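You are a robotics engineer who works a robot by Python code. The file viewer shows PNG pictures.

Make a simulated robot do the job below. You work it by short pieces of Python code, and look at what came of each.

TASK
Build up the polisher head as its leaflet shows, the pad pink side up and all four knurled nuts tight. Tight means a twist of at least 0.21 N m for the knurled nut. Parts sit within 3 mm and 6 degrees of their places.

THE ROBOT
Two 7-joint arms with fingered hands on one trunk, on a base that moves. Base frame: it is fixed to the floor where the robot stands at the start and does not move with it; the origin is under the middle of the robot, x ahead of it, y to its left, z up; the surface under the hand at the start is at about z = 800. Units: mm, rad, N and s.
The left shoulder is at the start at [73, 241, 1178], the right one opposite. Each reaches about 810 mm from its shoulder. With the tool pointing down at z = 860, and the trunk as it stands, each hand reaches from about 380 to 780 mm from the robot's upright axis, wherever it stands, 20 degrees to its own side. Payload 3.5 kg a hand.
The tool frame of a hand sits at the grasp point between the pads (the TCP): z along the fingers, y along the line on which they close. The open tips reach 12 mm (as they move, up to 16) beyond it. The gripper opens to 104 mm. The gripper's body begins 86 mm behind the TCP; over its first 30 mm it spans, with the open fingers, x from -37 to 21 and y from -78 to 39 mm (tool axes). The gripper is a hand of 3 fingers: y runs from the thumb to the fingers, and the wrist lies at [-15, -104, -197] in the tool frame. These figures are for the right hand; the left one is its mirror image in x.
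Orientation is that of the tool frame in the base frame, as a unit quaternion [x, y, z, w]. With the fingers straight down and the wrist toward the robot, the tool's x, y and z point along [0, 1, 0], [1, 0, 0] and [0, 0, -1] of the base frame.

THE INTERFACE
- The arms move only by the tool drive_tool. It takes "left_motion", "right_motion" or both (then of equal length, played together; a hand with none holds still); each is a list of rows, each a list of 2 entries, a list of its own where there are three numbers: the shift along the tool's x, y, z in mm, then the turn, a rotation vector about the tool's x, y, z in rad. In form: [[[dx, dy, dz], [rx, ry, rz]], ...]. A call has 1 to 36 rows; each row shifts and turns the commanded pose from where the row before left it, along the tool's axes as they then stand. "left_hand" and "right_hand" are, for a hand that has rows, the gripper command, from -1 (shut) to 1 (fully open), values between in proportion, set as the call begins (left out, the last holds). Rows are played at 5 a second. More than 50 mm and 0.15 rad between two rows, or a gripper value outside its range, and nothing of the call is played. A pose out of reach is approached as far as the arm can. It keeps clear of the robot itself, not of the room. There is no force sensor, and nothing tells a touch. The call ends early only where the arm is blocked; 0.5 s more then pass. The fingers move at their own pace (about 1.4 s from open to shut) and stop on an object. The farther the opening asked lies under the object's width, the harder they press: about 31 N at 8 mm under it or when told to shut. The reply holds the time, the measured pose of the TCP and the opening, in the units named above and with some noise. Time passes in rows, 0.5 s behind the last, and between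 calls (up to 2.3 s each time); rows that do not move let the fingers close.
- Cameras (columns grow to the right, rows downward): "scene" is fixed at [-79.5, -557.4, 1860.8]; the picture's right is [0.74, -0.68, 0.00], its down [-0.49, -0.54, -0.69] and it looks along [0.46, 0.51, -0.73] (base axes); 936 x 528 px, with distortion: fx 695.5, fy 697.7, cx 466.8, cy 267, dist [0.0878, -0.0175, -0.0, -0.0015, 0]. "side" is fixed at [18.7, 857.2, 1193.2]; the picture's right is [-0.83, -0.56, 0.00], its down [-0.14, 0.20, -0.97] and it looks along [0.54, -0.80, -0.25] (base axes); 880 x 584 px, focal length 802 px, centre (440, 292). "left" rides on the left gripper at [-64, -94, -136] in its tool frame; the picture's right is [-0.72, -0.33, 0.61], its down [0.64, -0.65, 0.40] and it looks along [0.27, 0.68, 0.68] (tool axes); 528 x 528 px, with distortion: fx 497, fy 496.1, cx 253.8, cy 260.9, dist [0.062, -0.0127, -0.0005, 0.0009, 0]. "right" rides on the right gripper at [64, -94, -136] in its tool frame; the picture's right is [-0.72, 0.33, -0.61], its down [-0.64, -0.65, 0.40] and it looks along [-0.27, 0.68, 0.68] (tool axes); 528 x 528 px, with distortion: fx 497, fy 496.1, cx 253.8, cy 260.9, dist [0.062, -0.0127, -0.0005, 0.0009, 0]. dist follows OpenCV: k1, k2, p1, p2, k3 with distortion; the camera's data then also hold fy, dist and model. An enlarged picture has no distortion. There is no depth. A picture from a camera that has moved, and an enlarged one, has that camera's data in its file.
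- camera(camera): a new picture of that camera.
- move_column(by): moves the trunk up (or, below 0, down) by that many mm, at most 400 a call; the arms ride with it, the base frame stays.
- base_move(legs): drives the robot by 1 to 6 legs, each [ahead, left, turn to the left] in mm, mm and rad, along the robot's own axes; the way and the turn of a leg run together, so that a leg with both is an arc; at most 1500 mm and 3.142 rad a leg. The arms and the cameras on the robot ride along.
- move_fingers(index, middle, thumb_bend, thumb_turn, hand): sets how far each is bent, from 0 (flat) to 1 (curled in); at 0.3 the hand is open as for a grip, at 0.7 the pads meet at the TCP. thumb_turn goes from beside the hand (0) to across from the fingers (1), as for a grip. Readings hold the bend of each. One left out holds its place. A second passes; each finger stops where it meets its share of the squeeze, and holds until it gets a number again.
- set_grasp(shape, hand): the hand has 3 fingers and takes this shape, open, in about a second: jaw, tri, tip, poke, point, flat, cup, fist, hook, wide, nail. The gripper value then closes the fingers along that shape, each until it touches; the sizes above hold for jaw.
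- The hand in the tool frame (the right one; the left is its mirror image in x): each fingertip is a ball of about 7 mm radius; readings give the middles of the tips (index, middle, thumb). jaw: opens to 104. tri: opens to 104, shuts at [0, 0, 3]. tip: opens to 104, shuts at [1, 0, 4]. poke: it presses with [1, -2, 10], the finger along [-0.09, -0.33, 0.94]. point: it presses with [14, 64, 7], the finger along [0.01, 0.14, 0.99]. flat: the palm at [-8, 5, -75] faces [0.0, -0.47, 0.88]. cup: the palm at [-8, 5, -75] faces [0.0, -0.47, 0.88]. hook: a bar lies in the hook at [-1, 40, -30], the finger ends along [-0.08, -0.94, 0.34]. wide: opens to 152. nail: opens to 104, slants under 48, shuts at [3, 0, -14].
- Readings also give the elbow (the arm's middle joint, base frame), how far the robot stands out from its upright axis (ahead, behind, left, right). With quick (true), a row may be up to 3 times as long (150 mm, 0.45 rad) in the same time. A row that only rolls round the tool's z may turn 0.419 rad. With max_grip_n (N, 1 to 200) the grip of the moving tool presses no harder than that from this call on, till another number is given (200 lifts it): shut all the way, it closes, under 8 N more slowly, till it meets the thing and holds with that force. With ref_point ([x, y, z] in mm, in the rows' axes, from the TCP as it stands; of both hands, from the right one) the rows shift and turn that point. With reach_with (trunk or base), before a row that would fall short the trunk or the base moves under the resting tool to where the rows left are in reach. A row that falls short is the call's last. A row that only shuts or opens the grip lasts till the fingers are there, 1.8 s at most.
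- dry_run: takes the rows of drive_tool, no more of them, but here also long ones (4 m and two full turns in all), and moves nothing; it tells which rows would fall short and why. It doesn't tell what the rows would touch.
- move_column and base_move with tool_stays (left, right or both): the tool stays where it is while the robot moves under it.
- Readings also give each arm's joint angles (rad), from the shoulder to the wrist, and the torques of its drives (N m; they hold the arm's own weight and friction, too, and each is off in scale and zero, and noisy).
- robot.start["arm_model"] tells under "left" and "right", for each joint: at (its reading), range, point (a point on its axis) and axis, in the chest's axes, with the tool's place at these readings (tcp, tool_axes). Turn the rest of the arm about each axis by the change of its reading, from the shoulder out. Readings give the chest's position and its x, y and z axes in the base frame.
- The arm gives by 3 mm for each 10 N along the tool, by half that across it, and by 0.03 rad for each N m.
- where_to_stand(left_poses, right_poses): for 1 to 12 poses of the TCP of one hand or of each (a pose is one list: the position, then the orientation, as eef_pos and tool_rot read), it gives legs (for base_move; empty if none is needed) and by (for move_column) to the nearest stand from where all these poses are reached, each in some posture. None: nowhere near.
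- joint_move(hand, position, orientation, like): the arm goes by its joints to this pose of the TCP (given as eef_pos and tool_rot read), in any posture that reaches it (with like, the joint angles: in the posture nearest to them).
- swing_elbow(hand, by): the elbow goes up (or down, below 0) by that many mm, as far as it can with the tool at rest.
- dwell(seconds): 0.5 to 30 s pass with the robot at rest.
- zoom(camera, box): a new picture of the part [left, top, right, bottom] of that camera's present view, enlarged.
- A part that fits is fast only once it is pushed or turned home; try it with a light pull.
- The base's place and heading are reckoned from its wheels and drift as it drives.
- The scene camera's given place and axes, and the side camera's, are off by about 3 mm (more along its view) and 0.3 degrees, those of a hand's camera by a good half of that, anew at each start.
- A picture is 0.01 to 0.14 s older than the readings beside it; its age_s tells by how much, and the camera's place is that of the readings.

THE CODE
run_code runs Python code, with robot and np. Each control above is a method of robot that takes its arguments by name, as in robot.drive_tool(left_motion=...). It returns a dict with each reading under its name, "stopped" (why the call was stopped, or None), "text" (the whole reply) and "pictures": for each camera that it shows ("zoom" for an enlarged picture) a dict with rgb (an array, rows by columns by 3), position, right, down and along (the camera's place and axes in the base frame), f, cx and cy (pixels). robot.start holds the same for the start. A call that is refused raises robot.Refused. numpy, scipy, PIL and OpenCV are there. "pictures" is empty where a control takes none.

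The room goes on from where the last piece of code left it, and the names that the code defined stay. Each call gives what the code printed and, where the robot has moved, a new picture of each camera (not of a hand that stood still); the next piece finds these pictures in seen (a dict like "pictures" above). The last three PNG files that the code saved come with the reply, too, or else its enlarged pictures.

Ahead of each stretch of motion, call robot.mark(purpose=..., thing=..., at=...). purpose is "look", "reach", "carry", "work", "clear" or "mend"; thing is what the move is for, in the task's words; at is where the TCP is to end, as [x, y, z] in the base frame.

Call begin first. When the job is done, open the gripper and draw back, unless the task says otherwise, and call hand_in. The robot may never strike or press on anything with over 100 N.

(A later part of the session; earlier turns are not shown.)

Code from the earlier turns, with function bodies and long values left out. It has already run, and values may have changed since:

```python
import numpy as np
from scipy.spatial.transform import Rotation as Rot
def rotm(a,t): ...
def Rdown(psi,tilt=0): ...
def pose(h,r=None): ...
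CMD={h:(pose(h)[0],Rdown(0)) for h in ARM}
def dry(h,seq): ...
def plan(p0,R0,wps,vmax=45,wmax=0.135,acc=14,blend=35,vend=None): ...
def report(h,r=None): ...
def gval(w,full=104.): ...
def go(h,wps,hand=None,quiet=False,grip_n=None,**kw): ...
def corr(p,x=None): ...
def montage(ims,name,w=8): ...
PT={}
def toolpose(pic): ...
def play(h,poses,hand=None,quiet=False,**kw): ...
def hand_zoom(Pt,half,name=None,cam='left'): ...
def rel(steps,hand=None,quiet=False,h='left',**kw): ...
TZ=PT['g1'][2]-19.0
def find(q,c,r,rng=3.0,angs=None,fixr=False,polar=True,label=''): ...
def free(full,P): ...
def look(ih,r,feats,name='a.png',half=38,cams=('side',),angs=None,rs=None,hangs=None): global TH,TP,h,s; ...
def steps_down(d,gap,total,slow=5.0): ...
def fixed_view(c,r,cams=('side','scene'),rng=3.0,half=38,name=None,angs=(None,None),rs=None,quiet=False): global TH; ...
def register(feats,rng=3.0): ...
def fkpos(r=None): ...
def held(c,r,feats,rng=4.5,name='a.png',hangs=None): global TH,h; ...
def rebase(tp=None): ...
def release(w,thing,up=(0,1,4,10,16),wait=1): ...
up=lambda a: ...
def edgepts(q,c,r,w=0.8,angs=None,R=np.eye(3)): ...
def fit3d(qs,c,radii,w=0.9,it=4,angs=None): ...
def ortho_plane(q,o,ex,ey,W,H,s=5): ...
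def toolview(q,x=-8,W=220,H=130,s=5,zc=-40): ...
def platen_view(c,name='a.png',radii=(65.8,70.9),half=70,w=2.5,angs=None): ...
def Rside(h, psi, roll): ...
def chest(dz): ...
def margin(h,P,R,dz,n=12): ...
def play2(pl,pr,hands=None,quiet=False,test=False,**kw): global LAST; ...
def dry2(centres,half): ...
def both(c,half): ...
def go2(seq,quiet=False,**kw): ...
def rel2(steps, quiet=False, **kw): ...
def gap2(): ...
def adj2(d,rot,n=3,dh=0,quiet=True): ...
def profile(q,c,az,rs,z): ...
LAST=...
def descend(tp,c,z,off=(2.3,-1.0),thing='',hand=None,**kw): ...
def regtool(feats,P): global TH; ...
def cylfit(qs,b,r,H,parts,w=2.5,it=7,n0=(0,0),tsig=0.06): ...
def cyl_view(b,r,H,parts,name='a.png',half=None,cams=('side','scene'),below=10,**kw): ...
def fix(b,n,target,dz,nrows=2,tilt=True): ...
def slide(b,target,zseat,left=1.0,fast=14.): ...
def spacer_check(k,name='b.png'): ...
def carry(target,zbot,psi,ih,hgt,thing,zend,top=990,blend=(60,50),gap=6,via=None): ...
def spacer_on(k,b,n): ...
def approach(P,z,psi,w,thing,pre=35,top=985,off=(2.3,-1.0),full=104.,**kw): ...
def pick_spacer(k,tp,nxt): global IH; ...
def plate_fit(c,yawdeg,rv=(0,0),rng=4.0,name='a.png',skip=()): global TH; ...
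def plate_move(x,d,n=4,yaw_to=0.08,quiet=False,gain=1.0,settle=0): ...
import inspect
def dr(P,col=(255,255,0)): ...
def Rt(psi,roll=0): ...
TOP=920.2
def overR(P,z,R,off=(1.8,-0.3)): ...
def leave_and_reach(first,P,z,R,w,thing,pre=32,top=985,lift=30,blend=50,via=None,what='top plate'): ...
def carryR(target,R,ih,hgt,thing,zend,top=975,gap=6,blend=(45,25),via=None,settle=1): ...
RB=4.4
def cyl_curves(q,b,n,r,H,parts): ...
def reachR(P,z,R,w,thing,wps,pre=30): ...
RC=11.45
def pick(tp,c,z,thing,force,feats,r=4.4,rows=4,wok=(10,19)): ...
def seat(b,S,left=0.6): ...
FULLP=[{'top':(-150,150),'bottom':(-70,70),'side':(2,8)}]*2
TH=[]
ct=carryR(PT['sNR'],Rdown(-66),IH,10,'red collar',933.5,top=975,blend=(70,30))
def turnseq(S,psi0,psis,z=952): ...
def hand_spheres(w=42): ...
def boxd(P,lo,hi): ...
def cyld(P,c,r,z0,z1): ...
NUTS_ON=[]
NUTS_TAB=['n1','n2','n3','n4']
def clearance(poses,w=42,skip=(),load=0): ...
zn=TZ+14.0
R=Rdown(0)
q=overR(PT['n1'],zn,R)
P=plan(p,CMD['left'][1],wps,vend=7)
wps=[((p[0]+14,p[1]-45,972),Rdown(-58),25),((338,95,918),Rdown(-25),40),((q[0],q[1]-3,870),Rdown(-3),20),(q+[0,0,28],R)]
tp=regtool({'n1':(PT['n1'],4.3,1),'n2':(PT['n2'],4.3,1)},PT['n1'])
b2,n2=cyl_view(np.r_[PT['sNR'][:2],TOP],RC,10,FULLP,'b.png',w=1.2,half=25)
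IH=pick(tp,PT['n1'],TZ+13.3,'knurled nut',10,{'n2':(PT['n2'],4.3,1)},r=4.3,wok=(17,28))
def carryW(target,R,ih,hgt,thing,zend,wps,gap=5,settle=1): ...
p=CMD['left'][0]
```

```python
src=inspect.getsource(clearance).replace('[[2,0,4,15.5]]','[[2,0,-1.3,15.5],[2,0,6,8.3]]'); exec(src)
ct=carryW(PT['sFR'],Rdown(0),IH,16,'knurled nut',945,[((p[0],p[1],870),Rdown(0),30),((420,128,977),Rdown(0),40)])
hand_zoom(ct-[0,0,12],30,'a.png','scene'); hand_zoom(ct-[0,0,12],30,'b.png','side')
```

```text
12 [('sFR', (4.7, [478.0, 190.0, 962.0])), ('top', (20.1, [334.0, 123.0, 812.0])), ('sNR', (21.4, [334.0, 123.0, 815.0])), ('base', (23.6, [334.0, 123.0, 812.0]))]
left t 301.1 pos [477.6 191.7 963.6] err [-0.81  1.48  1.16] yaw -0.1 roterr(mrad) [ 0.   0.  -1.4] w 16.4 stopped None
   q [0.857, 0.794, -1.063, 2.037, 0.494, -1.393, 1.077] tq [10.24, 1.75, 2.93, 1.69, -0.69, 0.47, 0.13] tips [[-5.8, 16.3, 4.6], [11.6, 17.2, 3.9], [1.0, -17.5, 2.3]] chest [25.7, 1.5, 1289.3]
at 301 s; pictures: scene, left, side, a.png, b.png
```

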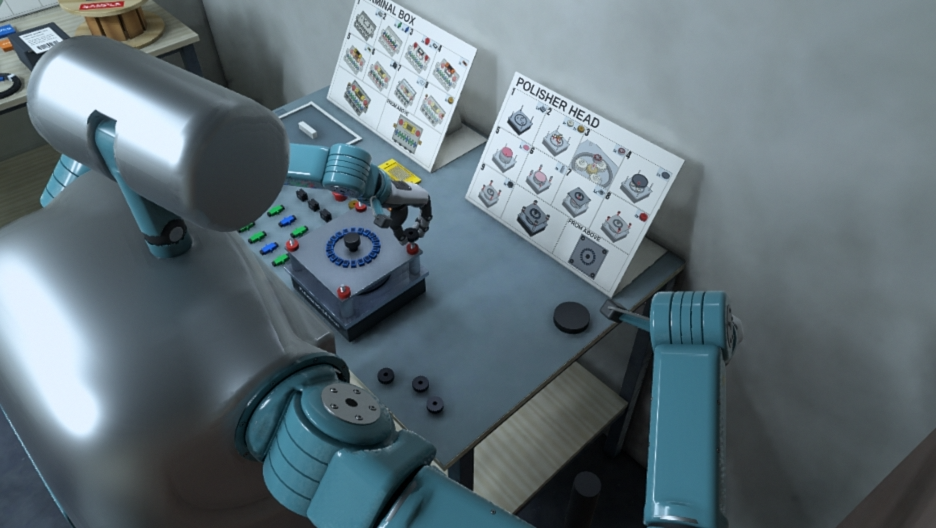

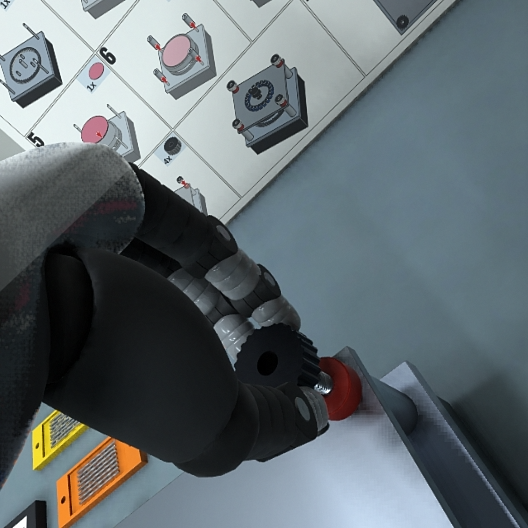

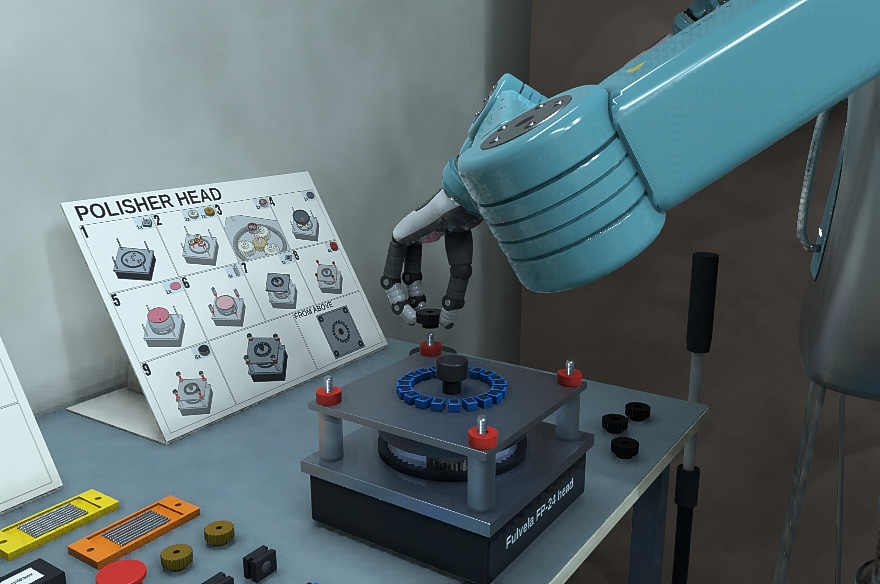

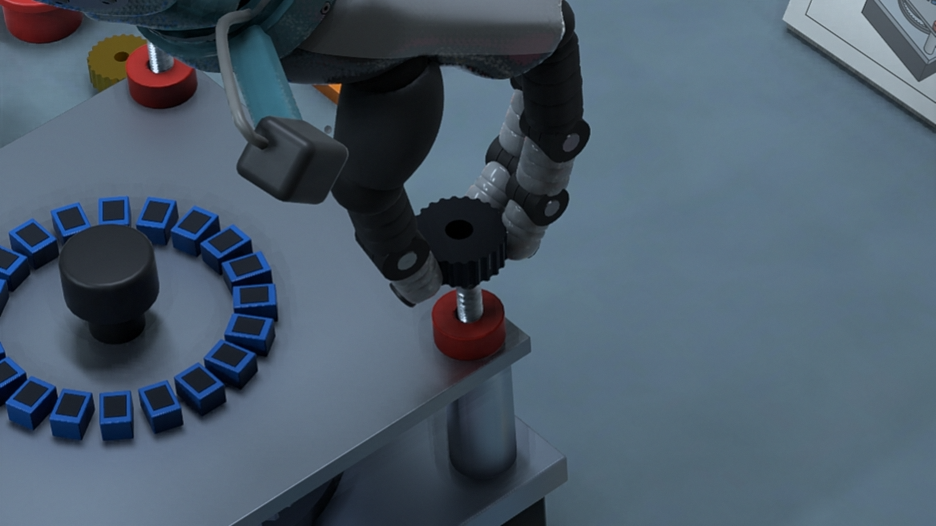

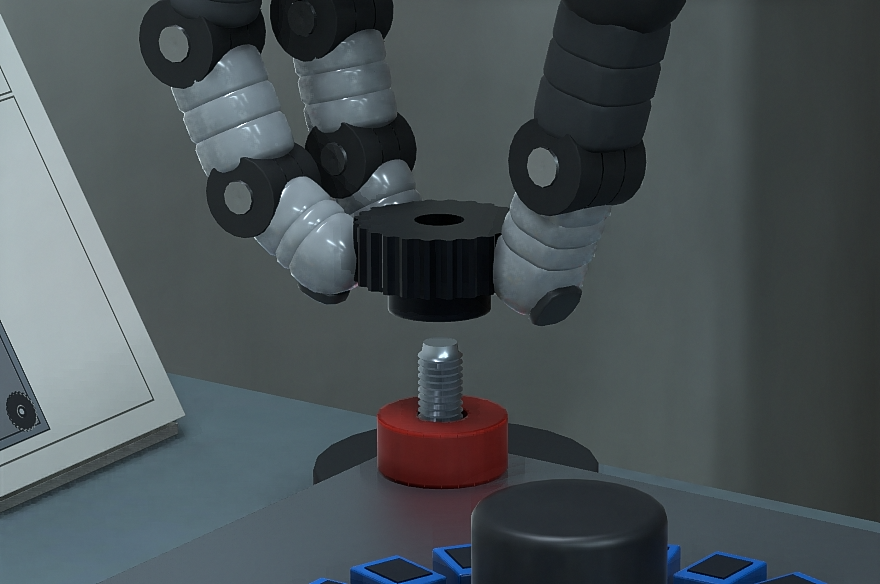

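```python
def cyl_curves(q,b,n,r,H,parts):
    v=b+n*H/2-q['position']; e1=np.cross(v,n); e1/=np.linalg.norm(e1); e2=np.cross(n,e1)
    if e2@v<0: e2=-e2
    P=[];N=[];K=[]; C={'top':(r,H),'bottom':(r,0),'bore':(RB,H),'klow':(14.6,5.),'ktop':(14.6,16.)}
    for k,(lo,hi) in parts.items():
        if k=='side':
            for sg in (-1,1):
                t=np.arange(lo,hi,0.4); P.append(b+np.outer(t,n)+sg*r*e1); N.append(np.tile(sg*e1,(len(t),1))); K+=[k+str(sg)]*len(t)
        else:
            a=np.radians(np.arange(lo,hi,4)); U=np.outer(np.sin(a),e1)-np.outer(np.cos(a),e2); rr,hh=C[k.rstrip('2')]
            P.append(b+n*hh+rr*U); N.append(U); K+=[k]*len(a)
    return np.vstack(P),np.vstack(N),np.array(K)
RB=4.35
c,e=fixed_view(ct,4.35,rng=4,half=25,name='b.png')
NP_=[{'bore':(-180,180),'bottom':(-85,85),'side':(0.6,2.5)},{'bore':(-180,180),'klow':(-20,70),'ktop':(60,200)}]
b,n=cyl_view(c-[0,0,16],9.0,16,NP_,'a.png',w=1.0,half=24); print(b-PT['sFR'], b+n*16-c)
```

```text
part [478.34 193.74 965.95] res [0.09 0.09]
bottom [478.04 194.33 949.96] tilt deg [ 1.5 -1.8] res 0.05
[-1.13  1.96  6.6 ] [ 0.11  0.1  -0.01]
at 301 s; pictures: b.png, a.png
```

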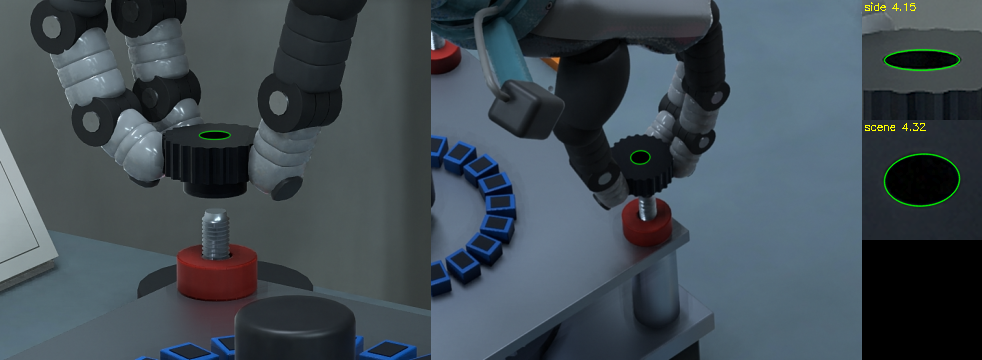

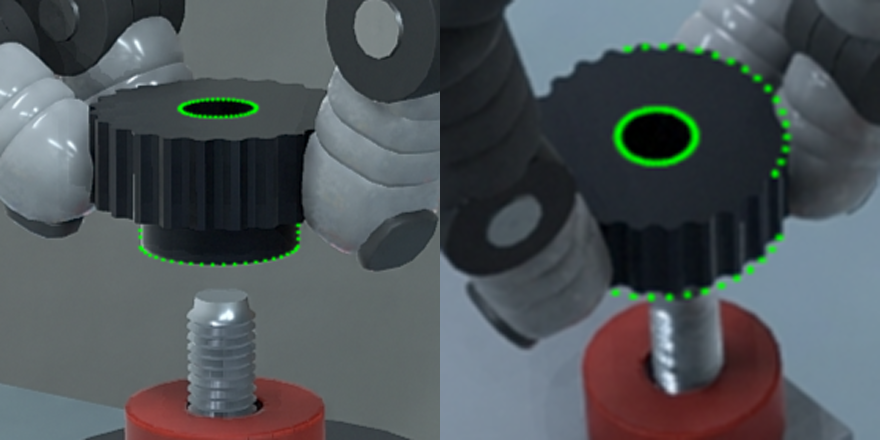

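```python
d=PT['sFR']-b
rel([(d[0],d[1],-3.0),(0,0,-2.2),(0,0,-2.2),(0,0,-1.8),(0,0,-1.4)])
bexp=np.r_[PT['sFR'][:2],b[2]-10.6]
c,e=fixed_view(bexp+[0,0,16],4.35,rng=4,half=25,name='b.png')
b1,n1=cyl_view(c-[0,0,16],9.0,16,NP_,'a.png',w=1.0,half=24); print(b1-PT['sFR'],'expected',bexp[2]-PT['sFR'][2])
```

```text
left t 302.5 pos [479.7 188.7 952.3] err [0.17 0.43 0.46] yaw -0.1 roterr(mrad) [ 0.   0.  -1.4] w 17.9 stopped None
   q [0.841, 0.778, -1.073, 2.011, 0.468, -1.372, 1.08] tq [10.48, 1.25, 3.03, 2.04, -0.51, 0.63, 0.1] tips [[-5.8, 16.3, 4.6], [11.6, 17.2, 3.9], [-0.5, -17.2, 2.7]] chest [25.8, 1.5, 1289.3]
part [479.87 190.89 955.1 ] res [0.12 0.12]
bottom [479.38 191.97 939.05] tilt deg [ 2.3 -3.5] res 0.04
[ 0.22 -0.41 -4.31] expected -4.004677602307424
at 302 s; pictures: scene, left, side, b.png, a.png
```

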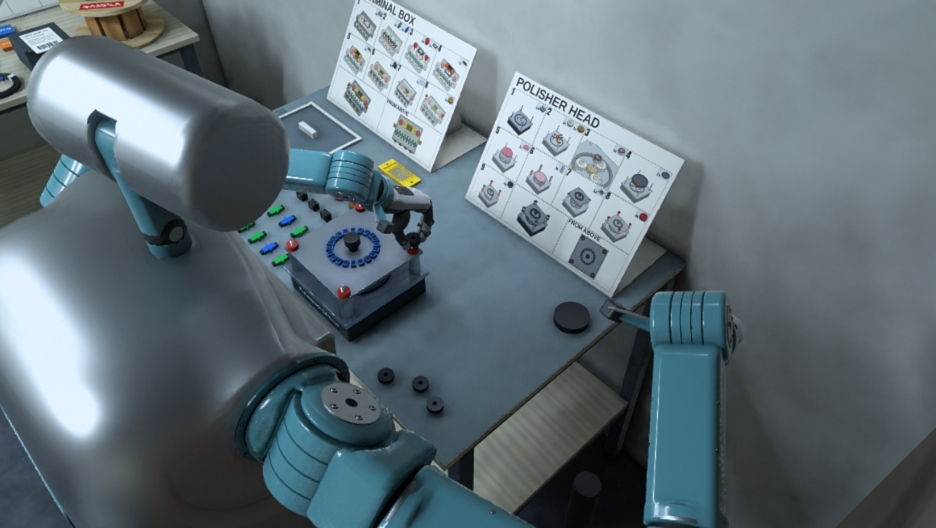

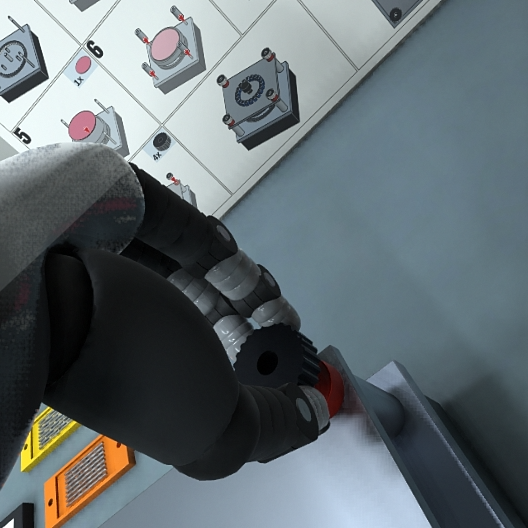

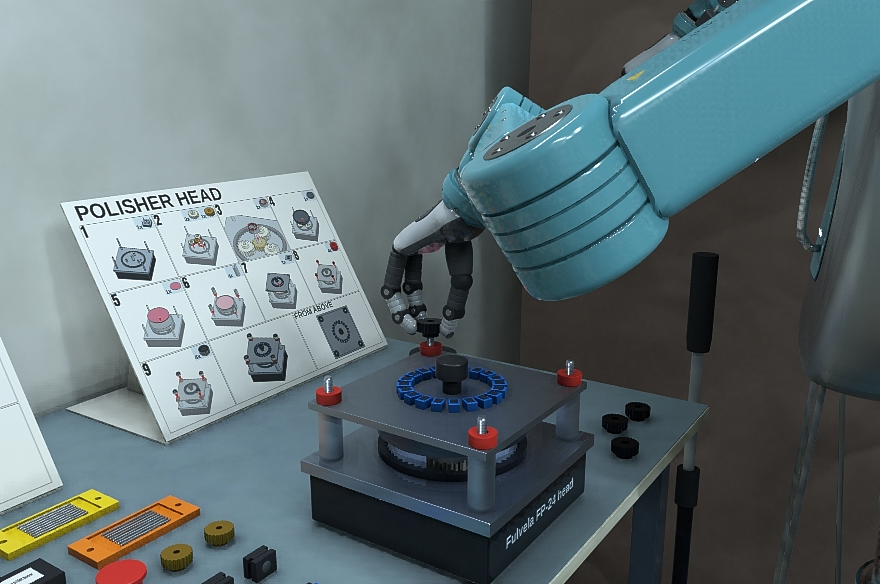

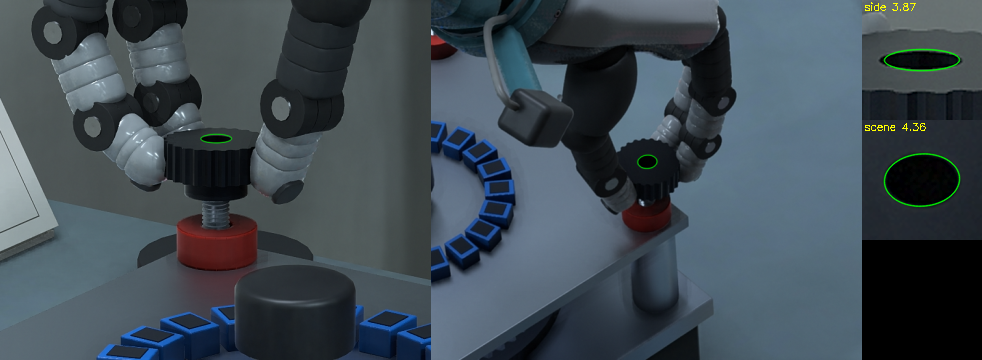

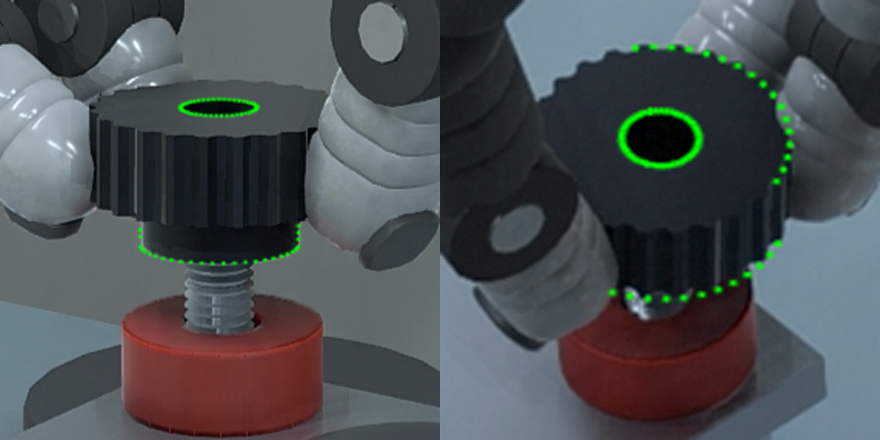

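```python
nn=np.r_[n1[:2]*0.8,1.]; nn/=np.linalg.norm(nn)
bexp=fix(b1,nn,PT['sFR'],-3.0,nrows=3); report('left')
c,e=fixed_view(bexp+[0,0,16],4.35,rng=4,half=25,name='b.png')
b2,n2=cyl_view(c-[0,0,16],9.0,16,NP_,'a.png',w=1.0,half=24); print(b2-PT['sFR'],'expected',bexp[2]-PT['sFR'][2])
```

```text
left t 303.3 pos [478.1 190.4 949. ] err [-0.8  1.1  0. ] yaw -0.1 roterr(mrad) [ 3.1  0.7 -2.8] w 18.0 stopped None
   q [0.803, 0.81, -1.058, 2.032, 0.443, -1.3, 1.107] tq [10.21, 2.34, 3.14, 2.54, -0.55, 0.66, 0.15] tips [[-5.8, 16.3, 4.6], [11.6, 17.2, 3.9], [-0.5, -17.2, 2.7]] chest [25.8, 1.4, 1289.3]
part [479.25 191.6  952.49] res [0.07 0.07]
bottom [479.05 191.85 936.49] tilt deg [ 0.7 -0.8] res 0.04
[-0.12 -0.53 -6.87] expected -7.308234233927124
at 303 s; pictures: scene, side, b.png, a.png
```

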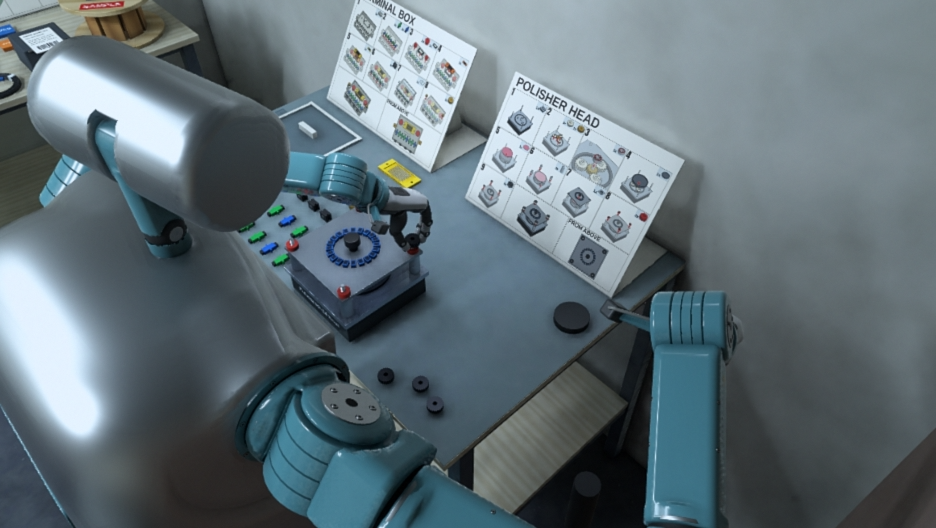

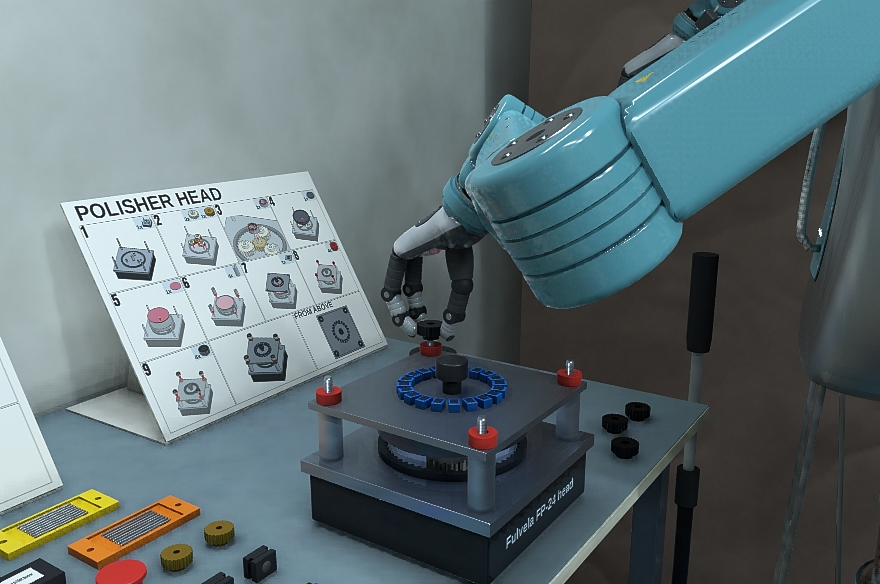

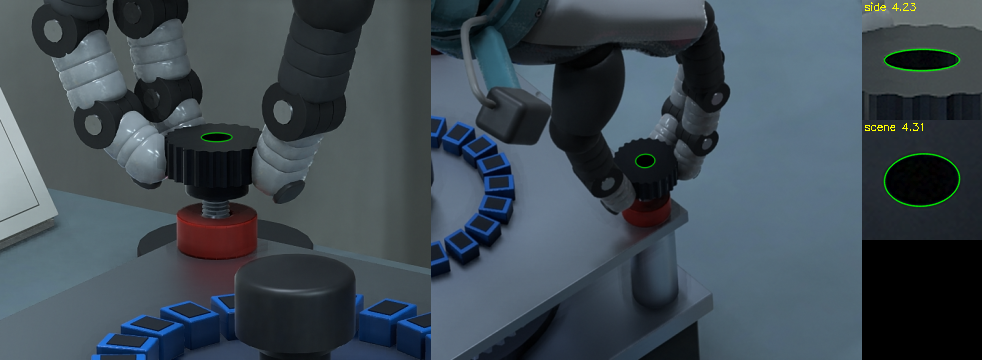

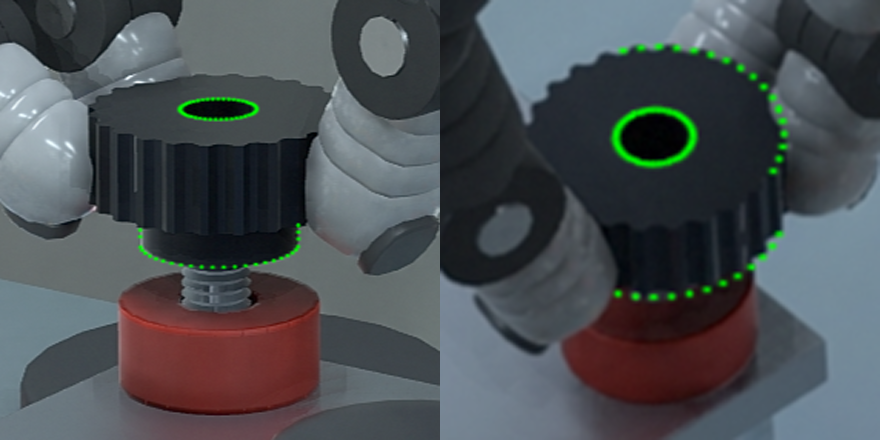

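```python
rel([(0.05,0.2,-1.5),(0,0.1,-1.5)]); zexp=b2[2]-3
b3,n3=cyl_view(np.r_[PT['sFR'][:2],zexp+0.5],9.0,16,NP_,'a.png',w=1.8,half=24); print(b3-PT['sFR'],'expected',zexp-PT['sFR'][2],'gap',b3[2]-930.2)
```

```text
left t 304.1 pos [478.6 190.1 946.7] err [-0.35  0.5   0.7 ] yaw -0.1 roterr(mrad) [ 1.7 -0.7 -2.8] w 18.0 stopped None
   q [0.798, 0.81, -1.059, 2.026, 0.438, -1.293, 1.107] tq [10.04, 2.31, 2.74, 2.29, -0.39, 0.62, 0.1] tips [[-5.8, 16.3, 4.6], [11.6, 17.2, 3.9], [-0.5, -17.2, 2.7]] chest [25.6, 1.5, 1289.3]
bottom [479.13 192.4  933.93] tilt deg [0.5 0.2] res 0.04
[-0.04  0.02 -9.43] expected -9.869739964568339 gap 3.7301042028790334
at 304 s; pictures: scene, side, a.png
```

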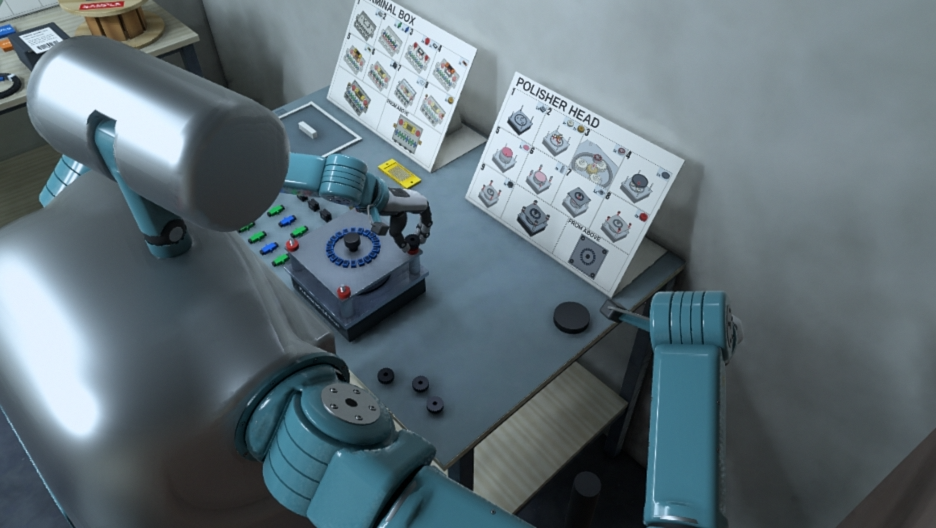

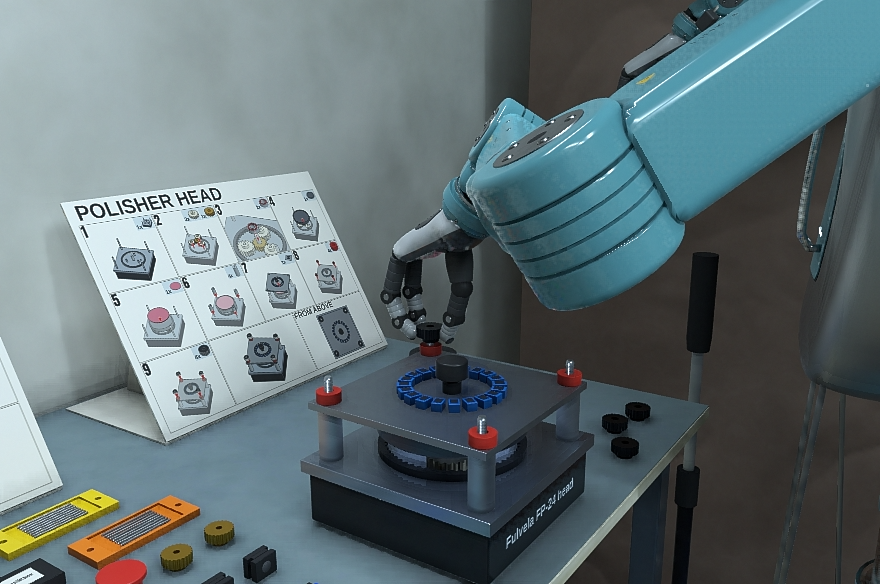

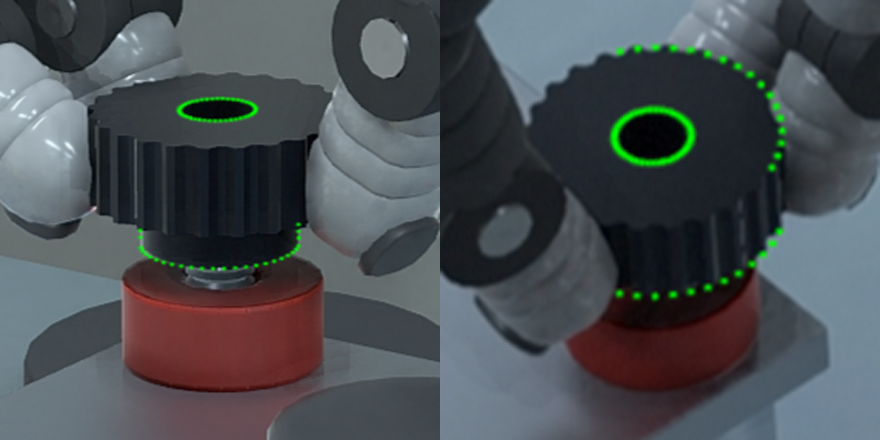

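```python
def inhand(ztop,S,r=4.35,show=None):
    global TH
    TH=[]; c=np.r_[S[:2],ztop]; h=hand_zoom(c,26,show); tp_,R_=toolpose(h); q_=corr(h)
    cc,rr,res=find(q_,c,r,3.5,label='bore'); return R_.T@(cc-tp_),rr,res
def profile(total,vmax,acc,dec=None):
    dec=dec or acc; N=1
    while True:
        k=np.arange(1,N+1); v=np.minimum(vmax,np.minimum(acc*k,dec*(N+1-k))).astype(float)
        if v.sum()>=abs(total):break
        N+=1
    return np.cumsum(v*total/v.sum())
def turn_poses(dpsi,ih,pitch=1.25,vmax=8.2,acc=3,dec=None,dz0=0.,p=None,R=None):
    if p is None: p,R=CMD['left']
    c=p+R@ih; out=[]; A=profile(dpsi,vmax,acc,dec)
    for k,a in enumerate(A):
        Rz=rotm(np.array([0,0,1.]),np.radians(a)); out.append((c+Rz@(p-c)+[0,0,pitch*a/360+dz0*min(1,(k+1)/2)],Rz@R))
    return out
ih,rr,res=inhand(b3[2]+16,PT['sFR']); print(ih,rr,res,'from readings',pose('left')[1].T@(np.r_[PT['sFR'][:2],b3[2]+16]-pose('left')[0]))
ihm=ih+CMD['left'][1].T@np.array([0,0,-5.])
P=turn_poses(-185,ihm,dz0=-0.6); print(len(P),dry('left',P)['text'][:200],clearance([CMD['left']]+P,w=22,skip=('sFR',)))
```

```text
[ 1.61  0.3  -3.13] 4.364925312057753 0.021589204670619828 from readings [ 2.13  0.66 -3.31]
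25 every row is in reach
left fingertips at the last pose, as now bent (base frame): [[463.0, 200.0, 942.0], [460.0, 183.0, 942.0], [496.0, 191.0, 943.0]] [('top', (12.1, [478.0, 193.0, 945.0])), ('ring', (34.0, [480.0, 193.0, 945.0])), ('knob', (58.4, [478.0, 190.0, 945.0])), ('base', (67.0, [480.0, 193.0, 945.0]))]
at 304 s; pictures: scene, side, 1087_zoom.png
```

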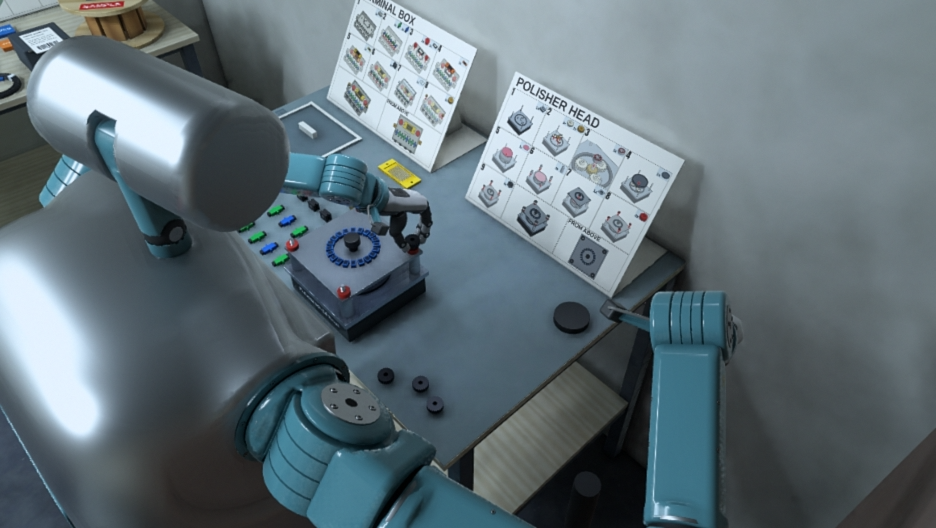

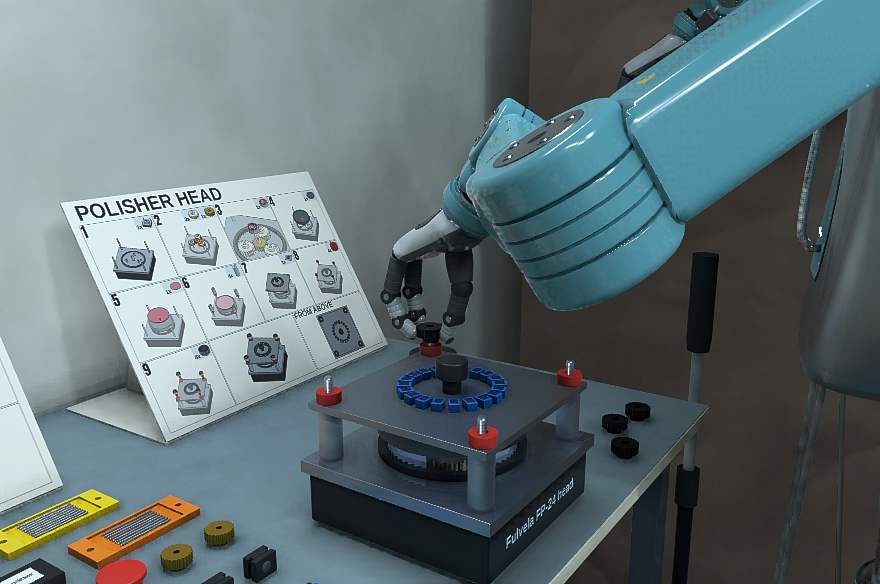

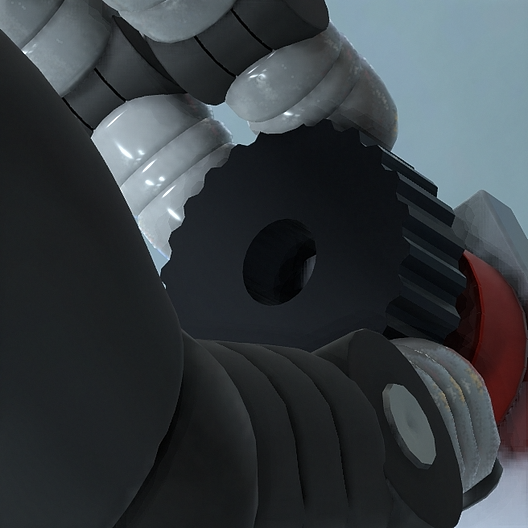

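```python
robot.mark(purpose='work',thing='knurled nut',at=P[-1][0].tolist())
play('left',P)
def nutz(S,zg_,name='a.png',w=1.2,parts=None):
    b_,n_=cyl_view(np.r_[S[:2],zg_],9.0,16,parts or [{'bore':(-180,180),'bottom':(-85,85),'side':(0.6,2.5)},{'bore':(-180,180)}],name,w=w,half=24,tsig=0.005)
    print('nut off',(b_-S)[:2],'gap',round(b_[2]-930.2,2)); return b_[2]
z1=nutz(PT['sFR'],b3[2]-0.6)
```

```text
left t 309.4 pos [479.  195.5 946.8] err [-0.5   2.4   2.04] yaw 175.3 roterr(mrad) [0.  2.6 5.2] w 16.1 stopped None
   q [1.335, 0.168, -1.454, 0.646, 1.573, -2.012, -2.695] tq [15.54, -2.74, 1.84, 1.62, 1.88, -0.47, -0.13] tips [[-7.0, 15.2, 5.2], [11.8, 16.9, 4.2], [-0.5, -19.1, 3.9]] chest [25.2, 0.4, 1291.7]
bottom [478.8  192.28 933.32] tilt deg [1.5 0.5] res 0.05
nut off [-0.36 -0.1 ] gap 3.12
at 309 s; pictures: scene, left, side, a.png
```

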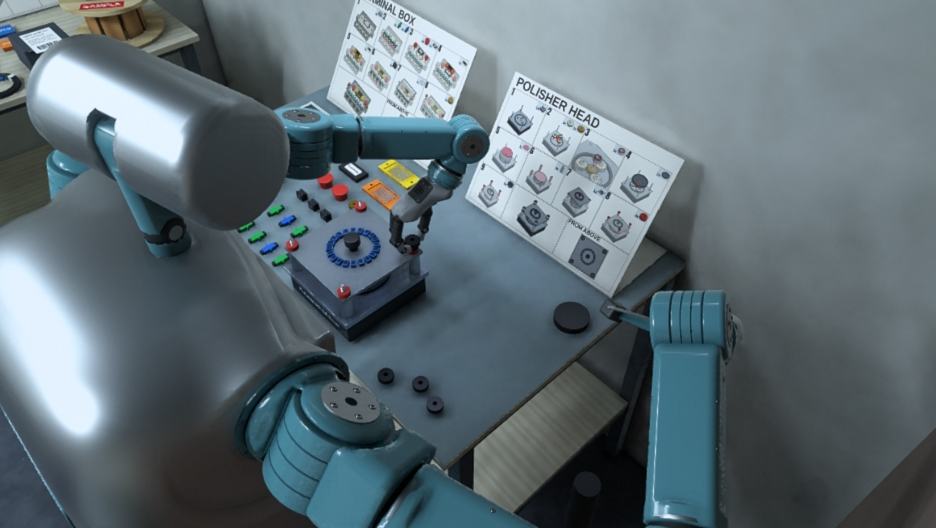

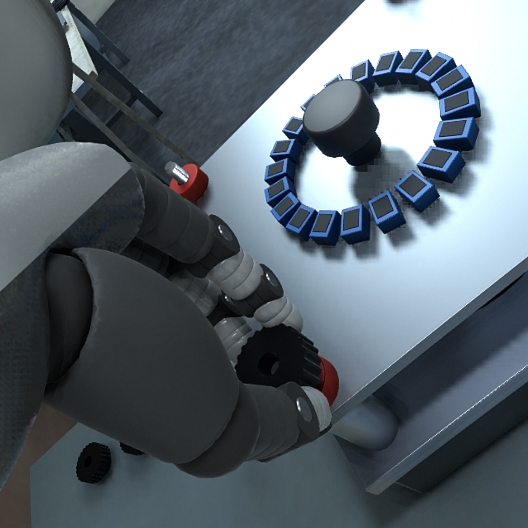

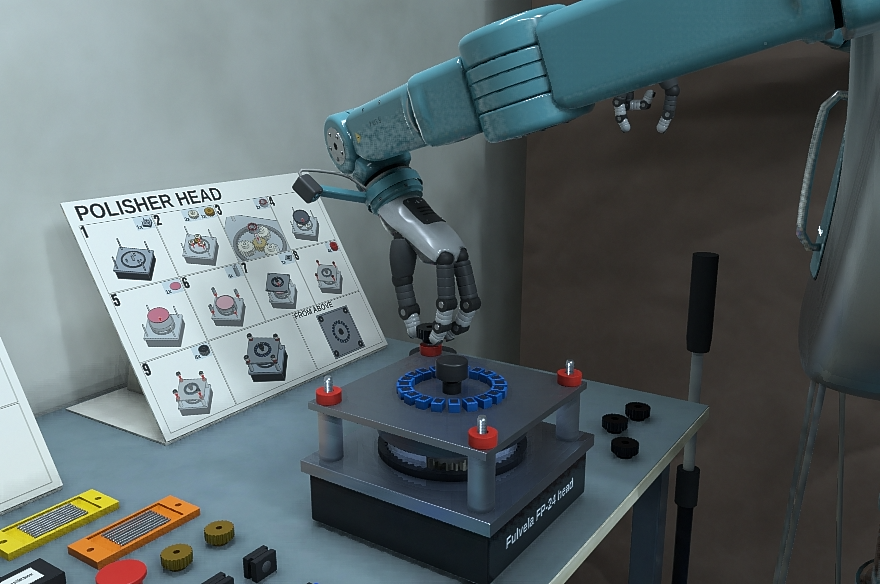

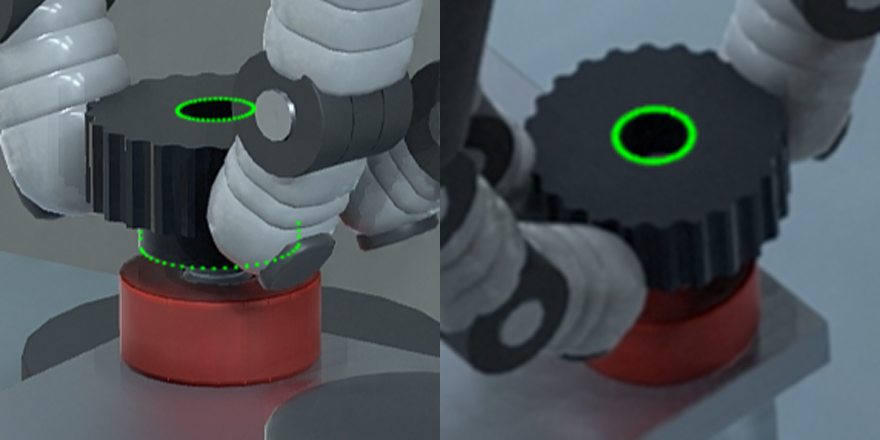

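```python
OFF=np.array([1.8,0.,0.])
class Nut: pass
def pose_at(cc,z,psi):
    R=Rdown(psi); return (np.r_[cc[:2],z]-R@OFF,R)
def back(N,psi1,z,w=41,vmax=23,acc=6):
    """open, swing back to psi1 about the stud"""
    p0,R0=CMD['left']; a=pose_at(N.c,z,N.psi); rv=Rot.from_matrix(R0.T@a[1]).as_rotvec(); P=[]
    if np.linalg.norm(rv)>0.01: P=[(p0+(a[0]-p0)*t,R0@Rot.from_rotvec(rv*t).as_matrix()) for t in (0.25,1)]
    else: P=[(p0+(a[0]-p0)*.3,a[1])]
    P+=[pose_at(N.c,z,N.psi+x) for x in profile(psi1-N.psi,vmax,acc)]
    d=dry('left',P)
    if 'short' in d['text']: print(d['text']); raise RuntimeError('short')
    robot.mark(purpose='work',thing='knurled nut',at=P[-1][0].tolist()); play('left',P,hand=gval(w)); N.psi=psi1; N.z=z
    assert LAST['stopped'] is None
def stroke(N,psi1,force=12,wait=3,vmax=16,acc=4,dec=None,pitch=1.25):
    P=[CMD['left']]*wait+[pose_at(N.c,N.z+pitch*x/360,N.psi+x) for x in profile(psi1-N.psi,vmax,acc,dec)]
    d=dry('left',P)
    if 'short' in d['text']: print(d['text']); raise RuntimeError('short')
    robot.mark(purpose='work',thing='knurled nut',at=P[-1][0].tolist()); play('left',P,hand=-1,max_grip_n=force)
    N.z+=pitch*(psi1-N.psi)/360; N.turned+=N.psi-psi1; N.psi=psi1
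N=Nut(); N.S=PT['sFR']; p,R=CMD['left']; N.c=p+R@ihm; N.psi=-185; N.turned=185; print(N.c-N.S)
back(N,105,946.6)
z2=nutz(N.S,z1); print(inhand(z2+16,N.S,show='b.png'))
```

```text
[-0.01 -1.02 -0.55]
left t 313.6 pos [479.6 191.1 947.9] err [-1.29 -0.73  1.3 ] yaw 105.3 roterr(mrad) [ 2.2 -1.7  5. ] w 41.2 stopped None
   q [1.351, 0.307, -1.611, 1.307, 1.152, -2.0, 2.845] tq [14.56, -0.31, 2.39, 0.37, -0.22, -0.35, 0.03] tips [[-6.4, 27.2, 3.9], [10.4, 28.0, 3.9], [0.4, -29.3, 2.8]] chest [24.1, -1.1, 1291.8]
bottom [479.46 192.08 933.22] tilt deg [-0.5  1.5] res 0.04
nut off [ 0.3  -0.29] gap 3.02
(array([ 0.04,  2.29, -1.68]), np.float64(4.3664763238829485), np.float64(0.02093102395681206))
at 314 s; pictures: scene, left, side, a.png, b.png
```

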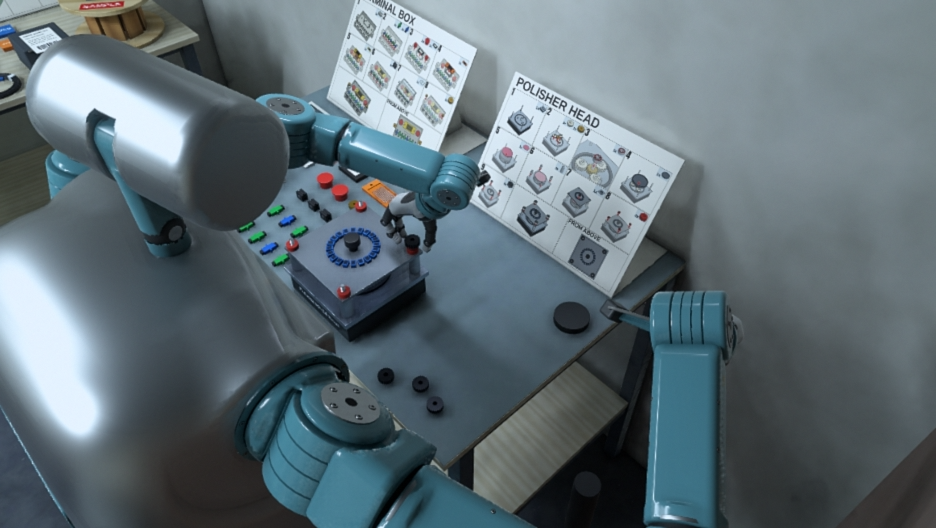

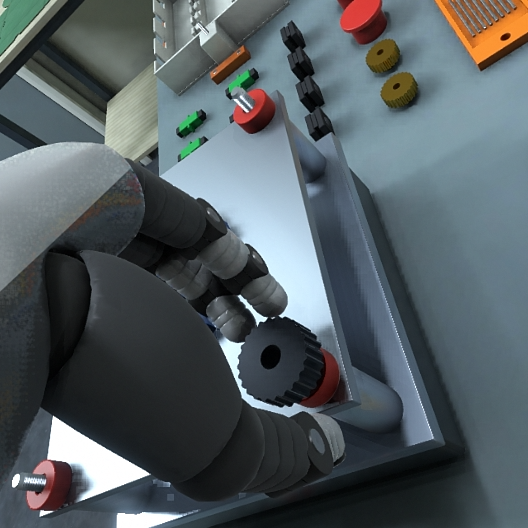

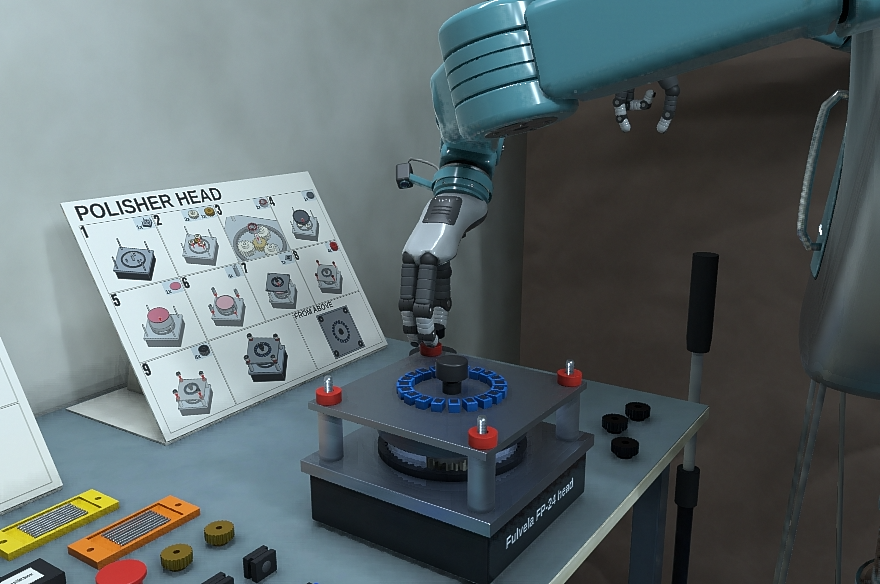

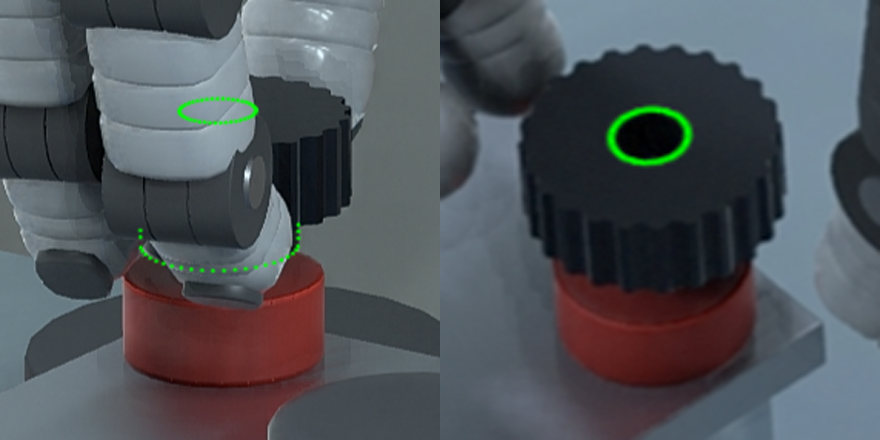

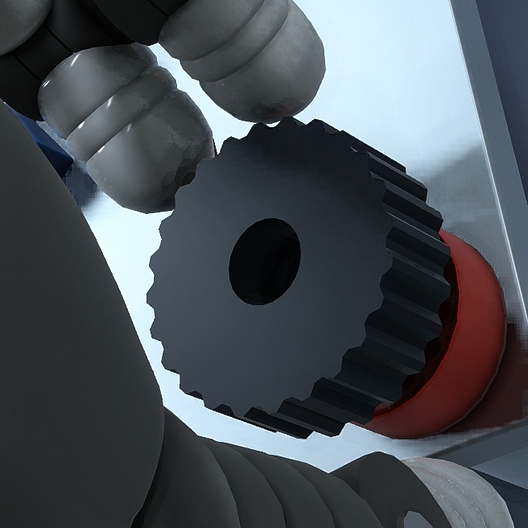

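```python
def pose_n(N,z,psi):
    ps=sorted(N.err); e=np.array([np.interp(psi,ps,[N.err[k][i] for k in ps]) for i in range(3)])
    p,R=pose_at(N.S,z,psi); return (p-e,R)
def back(N,psi1,z=None,w=41,vmax=23,acc=6,wait=1):
    z=N.z if z is None else z
    p0,R0=CMD['left']; a=pose_n(N,z,N.psi); rv=Rot.from_matrix(R0.T@a[1]).as_rotvec()
    if np.linalg.norm(rv)>0.01: P=[(p0+(a[0]-p0)*t,R0@Rot.from_rotvec(rv*t).as_matrix()) for t in [0]*(wait-1)+[0.25,1]]
    else: P=[(p0,R0)]*(wait-1)+[(p0+(a[0]-p0)*.3,a[1])]
    P+=[pose_n(N,z,N.psi+x) for x in profile(psi1-N.psi,vmax,acc)]
    d=dry('left',P)
    if 'short' in d['text']: print(d['text']); raise RuntimeError('short')
    robot.mark(purpose='work',thing='knurled nut',at=P[-1][0].tolist()); play('left',P,hand=gval(w)); N.psi=psi1; N.z=z
    assert LAST['stopped'] is None
def stroke(N,psi1,force=12,wait=3,vmax=16,acc=4,dec=None,pitch=1.25):
    P=[pose_n(N,N.z,N.psi)]*wait+[pose_n(N,N.z+pitch*x/360,N.psi+x) for x in profile(psi1-N.psi,vmax,acc,dec)]
    d=dry('left',P)
    if 'short' in d['text']: print(d['text']); raise RuntimeError('short')
    robot.mark(purpose='work',thing='knurled nut',at=P[-1][0].tolist()); play('left',P,hand=-1,max_grip_n=force)
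    N.z+=pitch*(psi1-N.psi)/360; N.turned+=N.psi-psi1; N.psi=psi1
N.err={105:(-1.1,-1.0,1.0),0:(-0.4,0.5,0.4),-175:(-0.5,1.5,1.0)}; N.z=947.4
stroke(N,-170)
z3=nutz(N.S,z2-0.96,parts=[{'bore':(-175,5),'bottom':(-85,-10)},{'bore':(-180,180)}]); print(inhand(z3+16,N.S,show='b.png'))
```

```text
left t 319.1 pos [478.4 195.3 946.1] err [-0.95  2.62  0.64] yaw -169.6 roterr(mrad) [0.  0.  6.8] w 19.7 stopped None
   q [1.499, 0.276, -1.906, 0.773, 2.135, -1.735, -2.513] tq [16.83, -3.08, 2.87, 0.15, 2.02, 0.81, -0.28] tips [[-6.3, 15.2, 4.7], [10.3, 17.3, 3.0], [-2.2, -17.8, 3.0]] chest [24.8, 0.5, 1289.4]
bottom [479.07 192.44 932.39] tilt deg [ 0.7 -0.1] res 0.04
nut off [-0.09  0.06] gap 2.19
(array([-0.44, -5.94, -3.37]), np.float64(4.280366723969636), np.float64(0.14976317018769877))
at 319 s; pictures: scene, left, side, a.png, b.png
```

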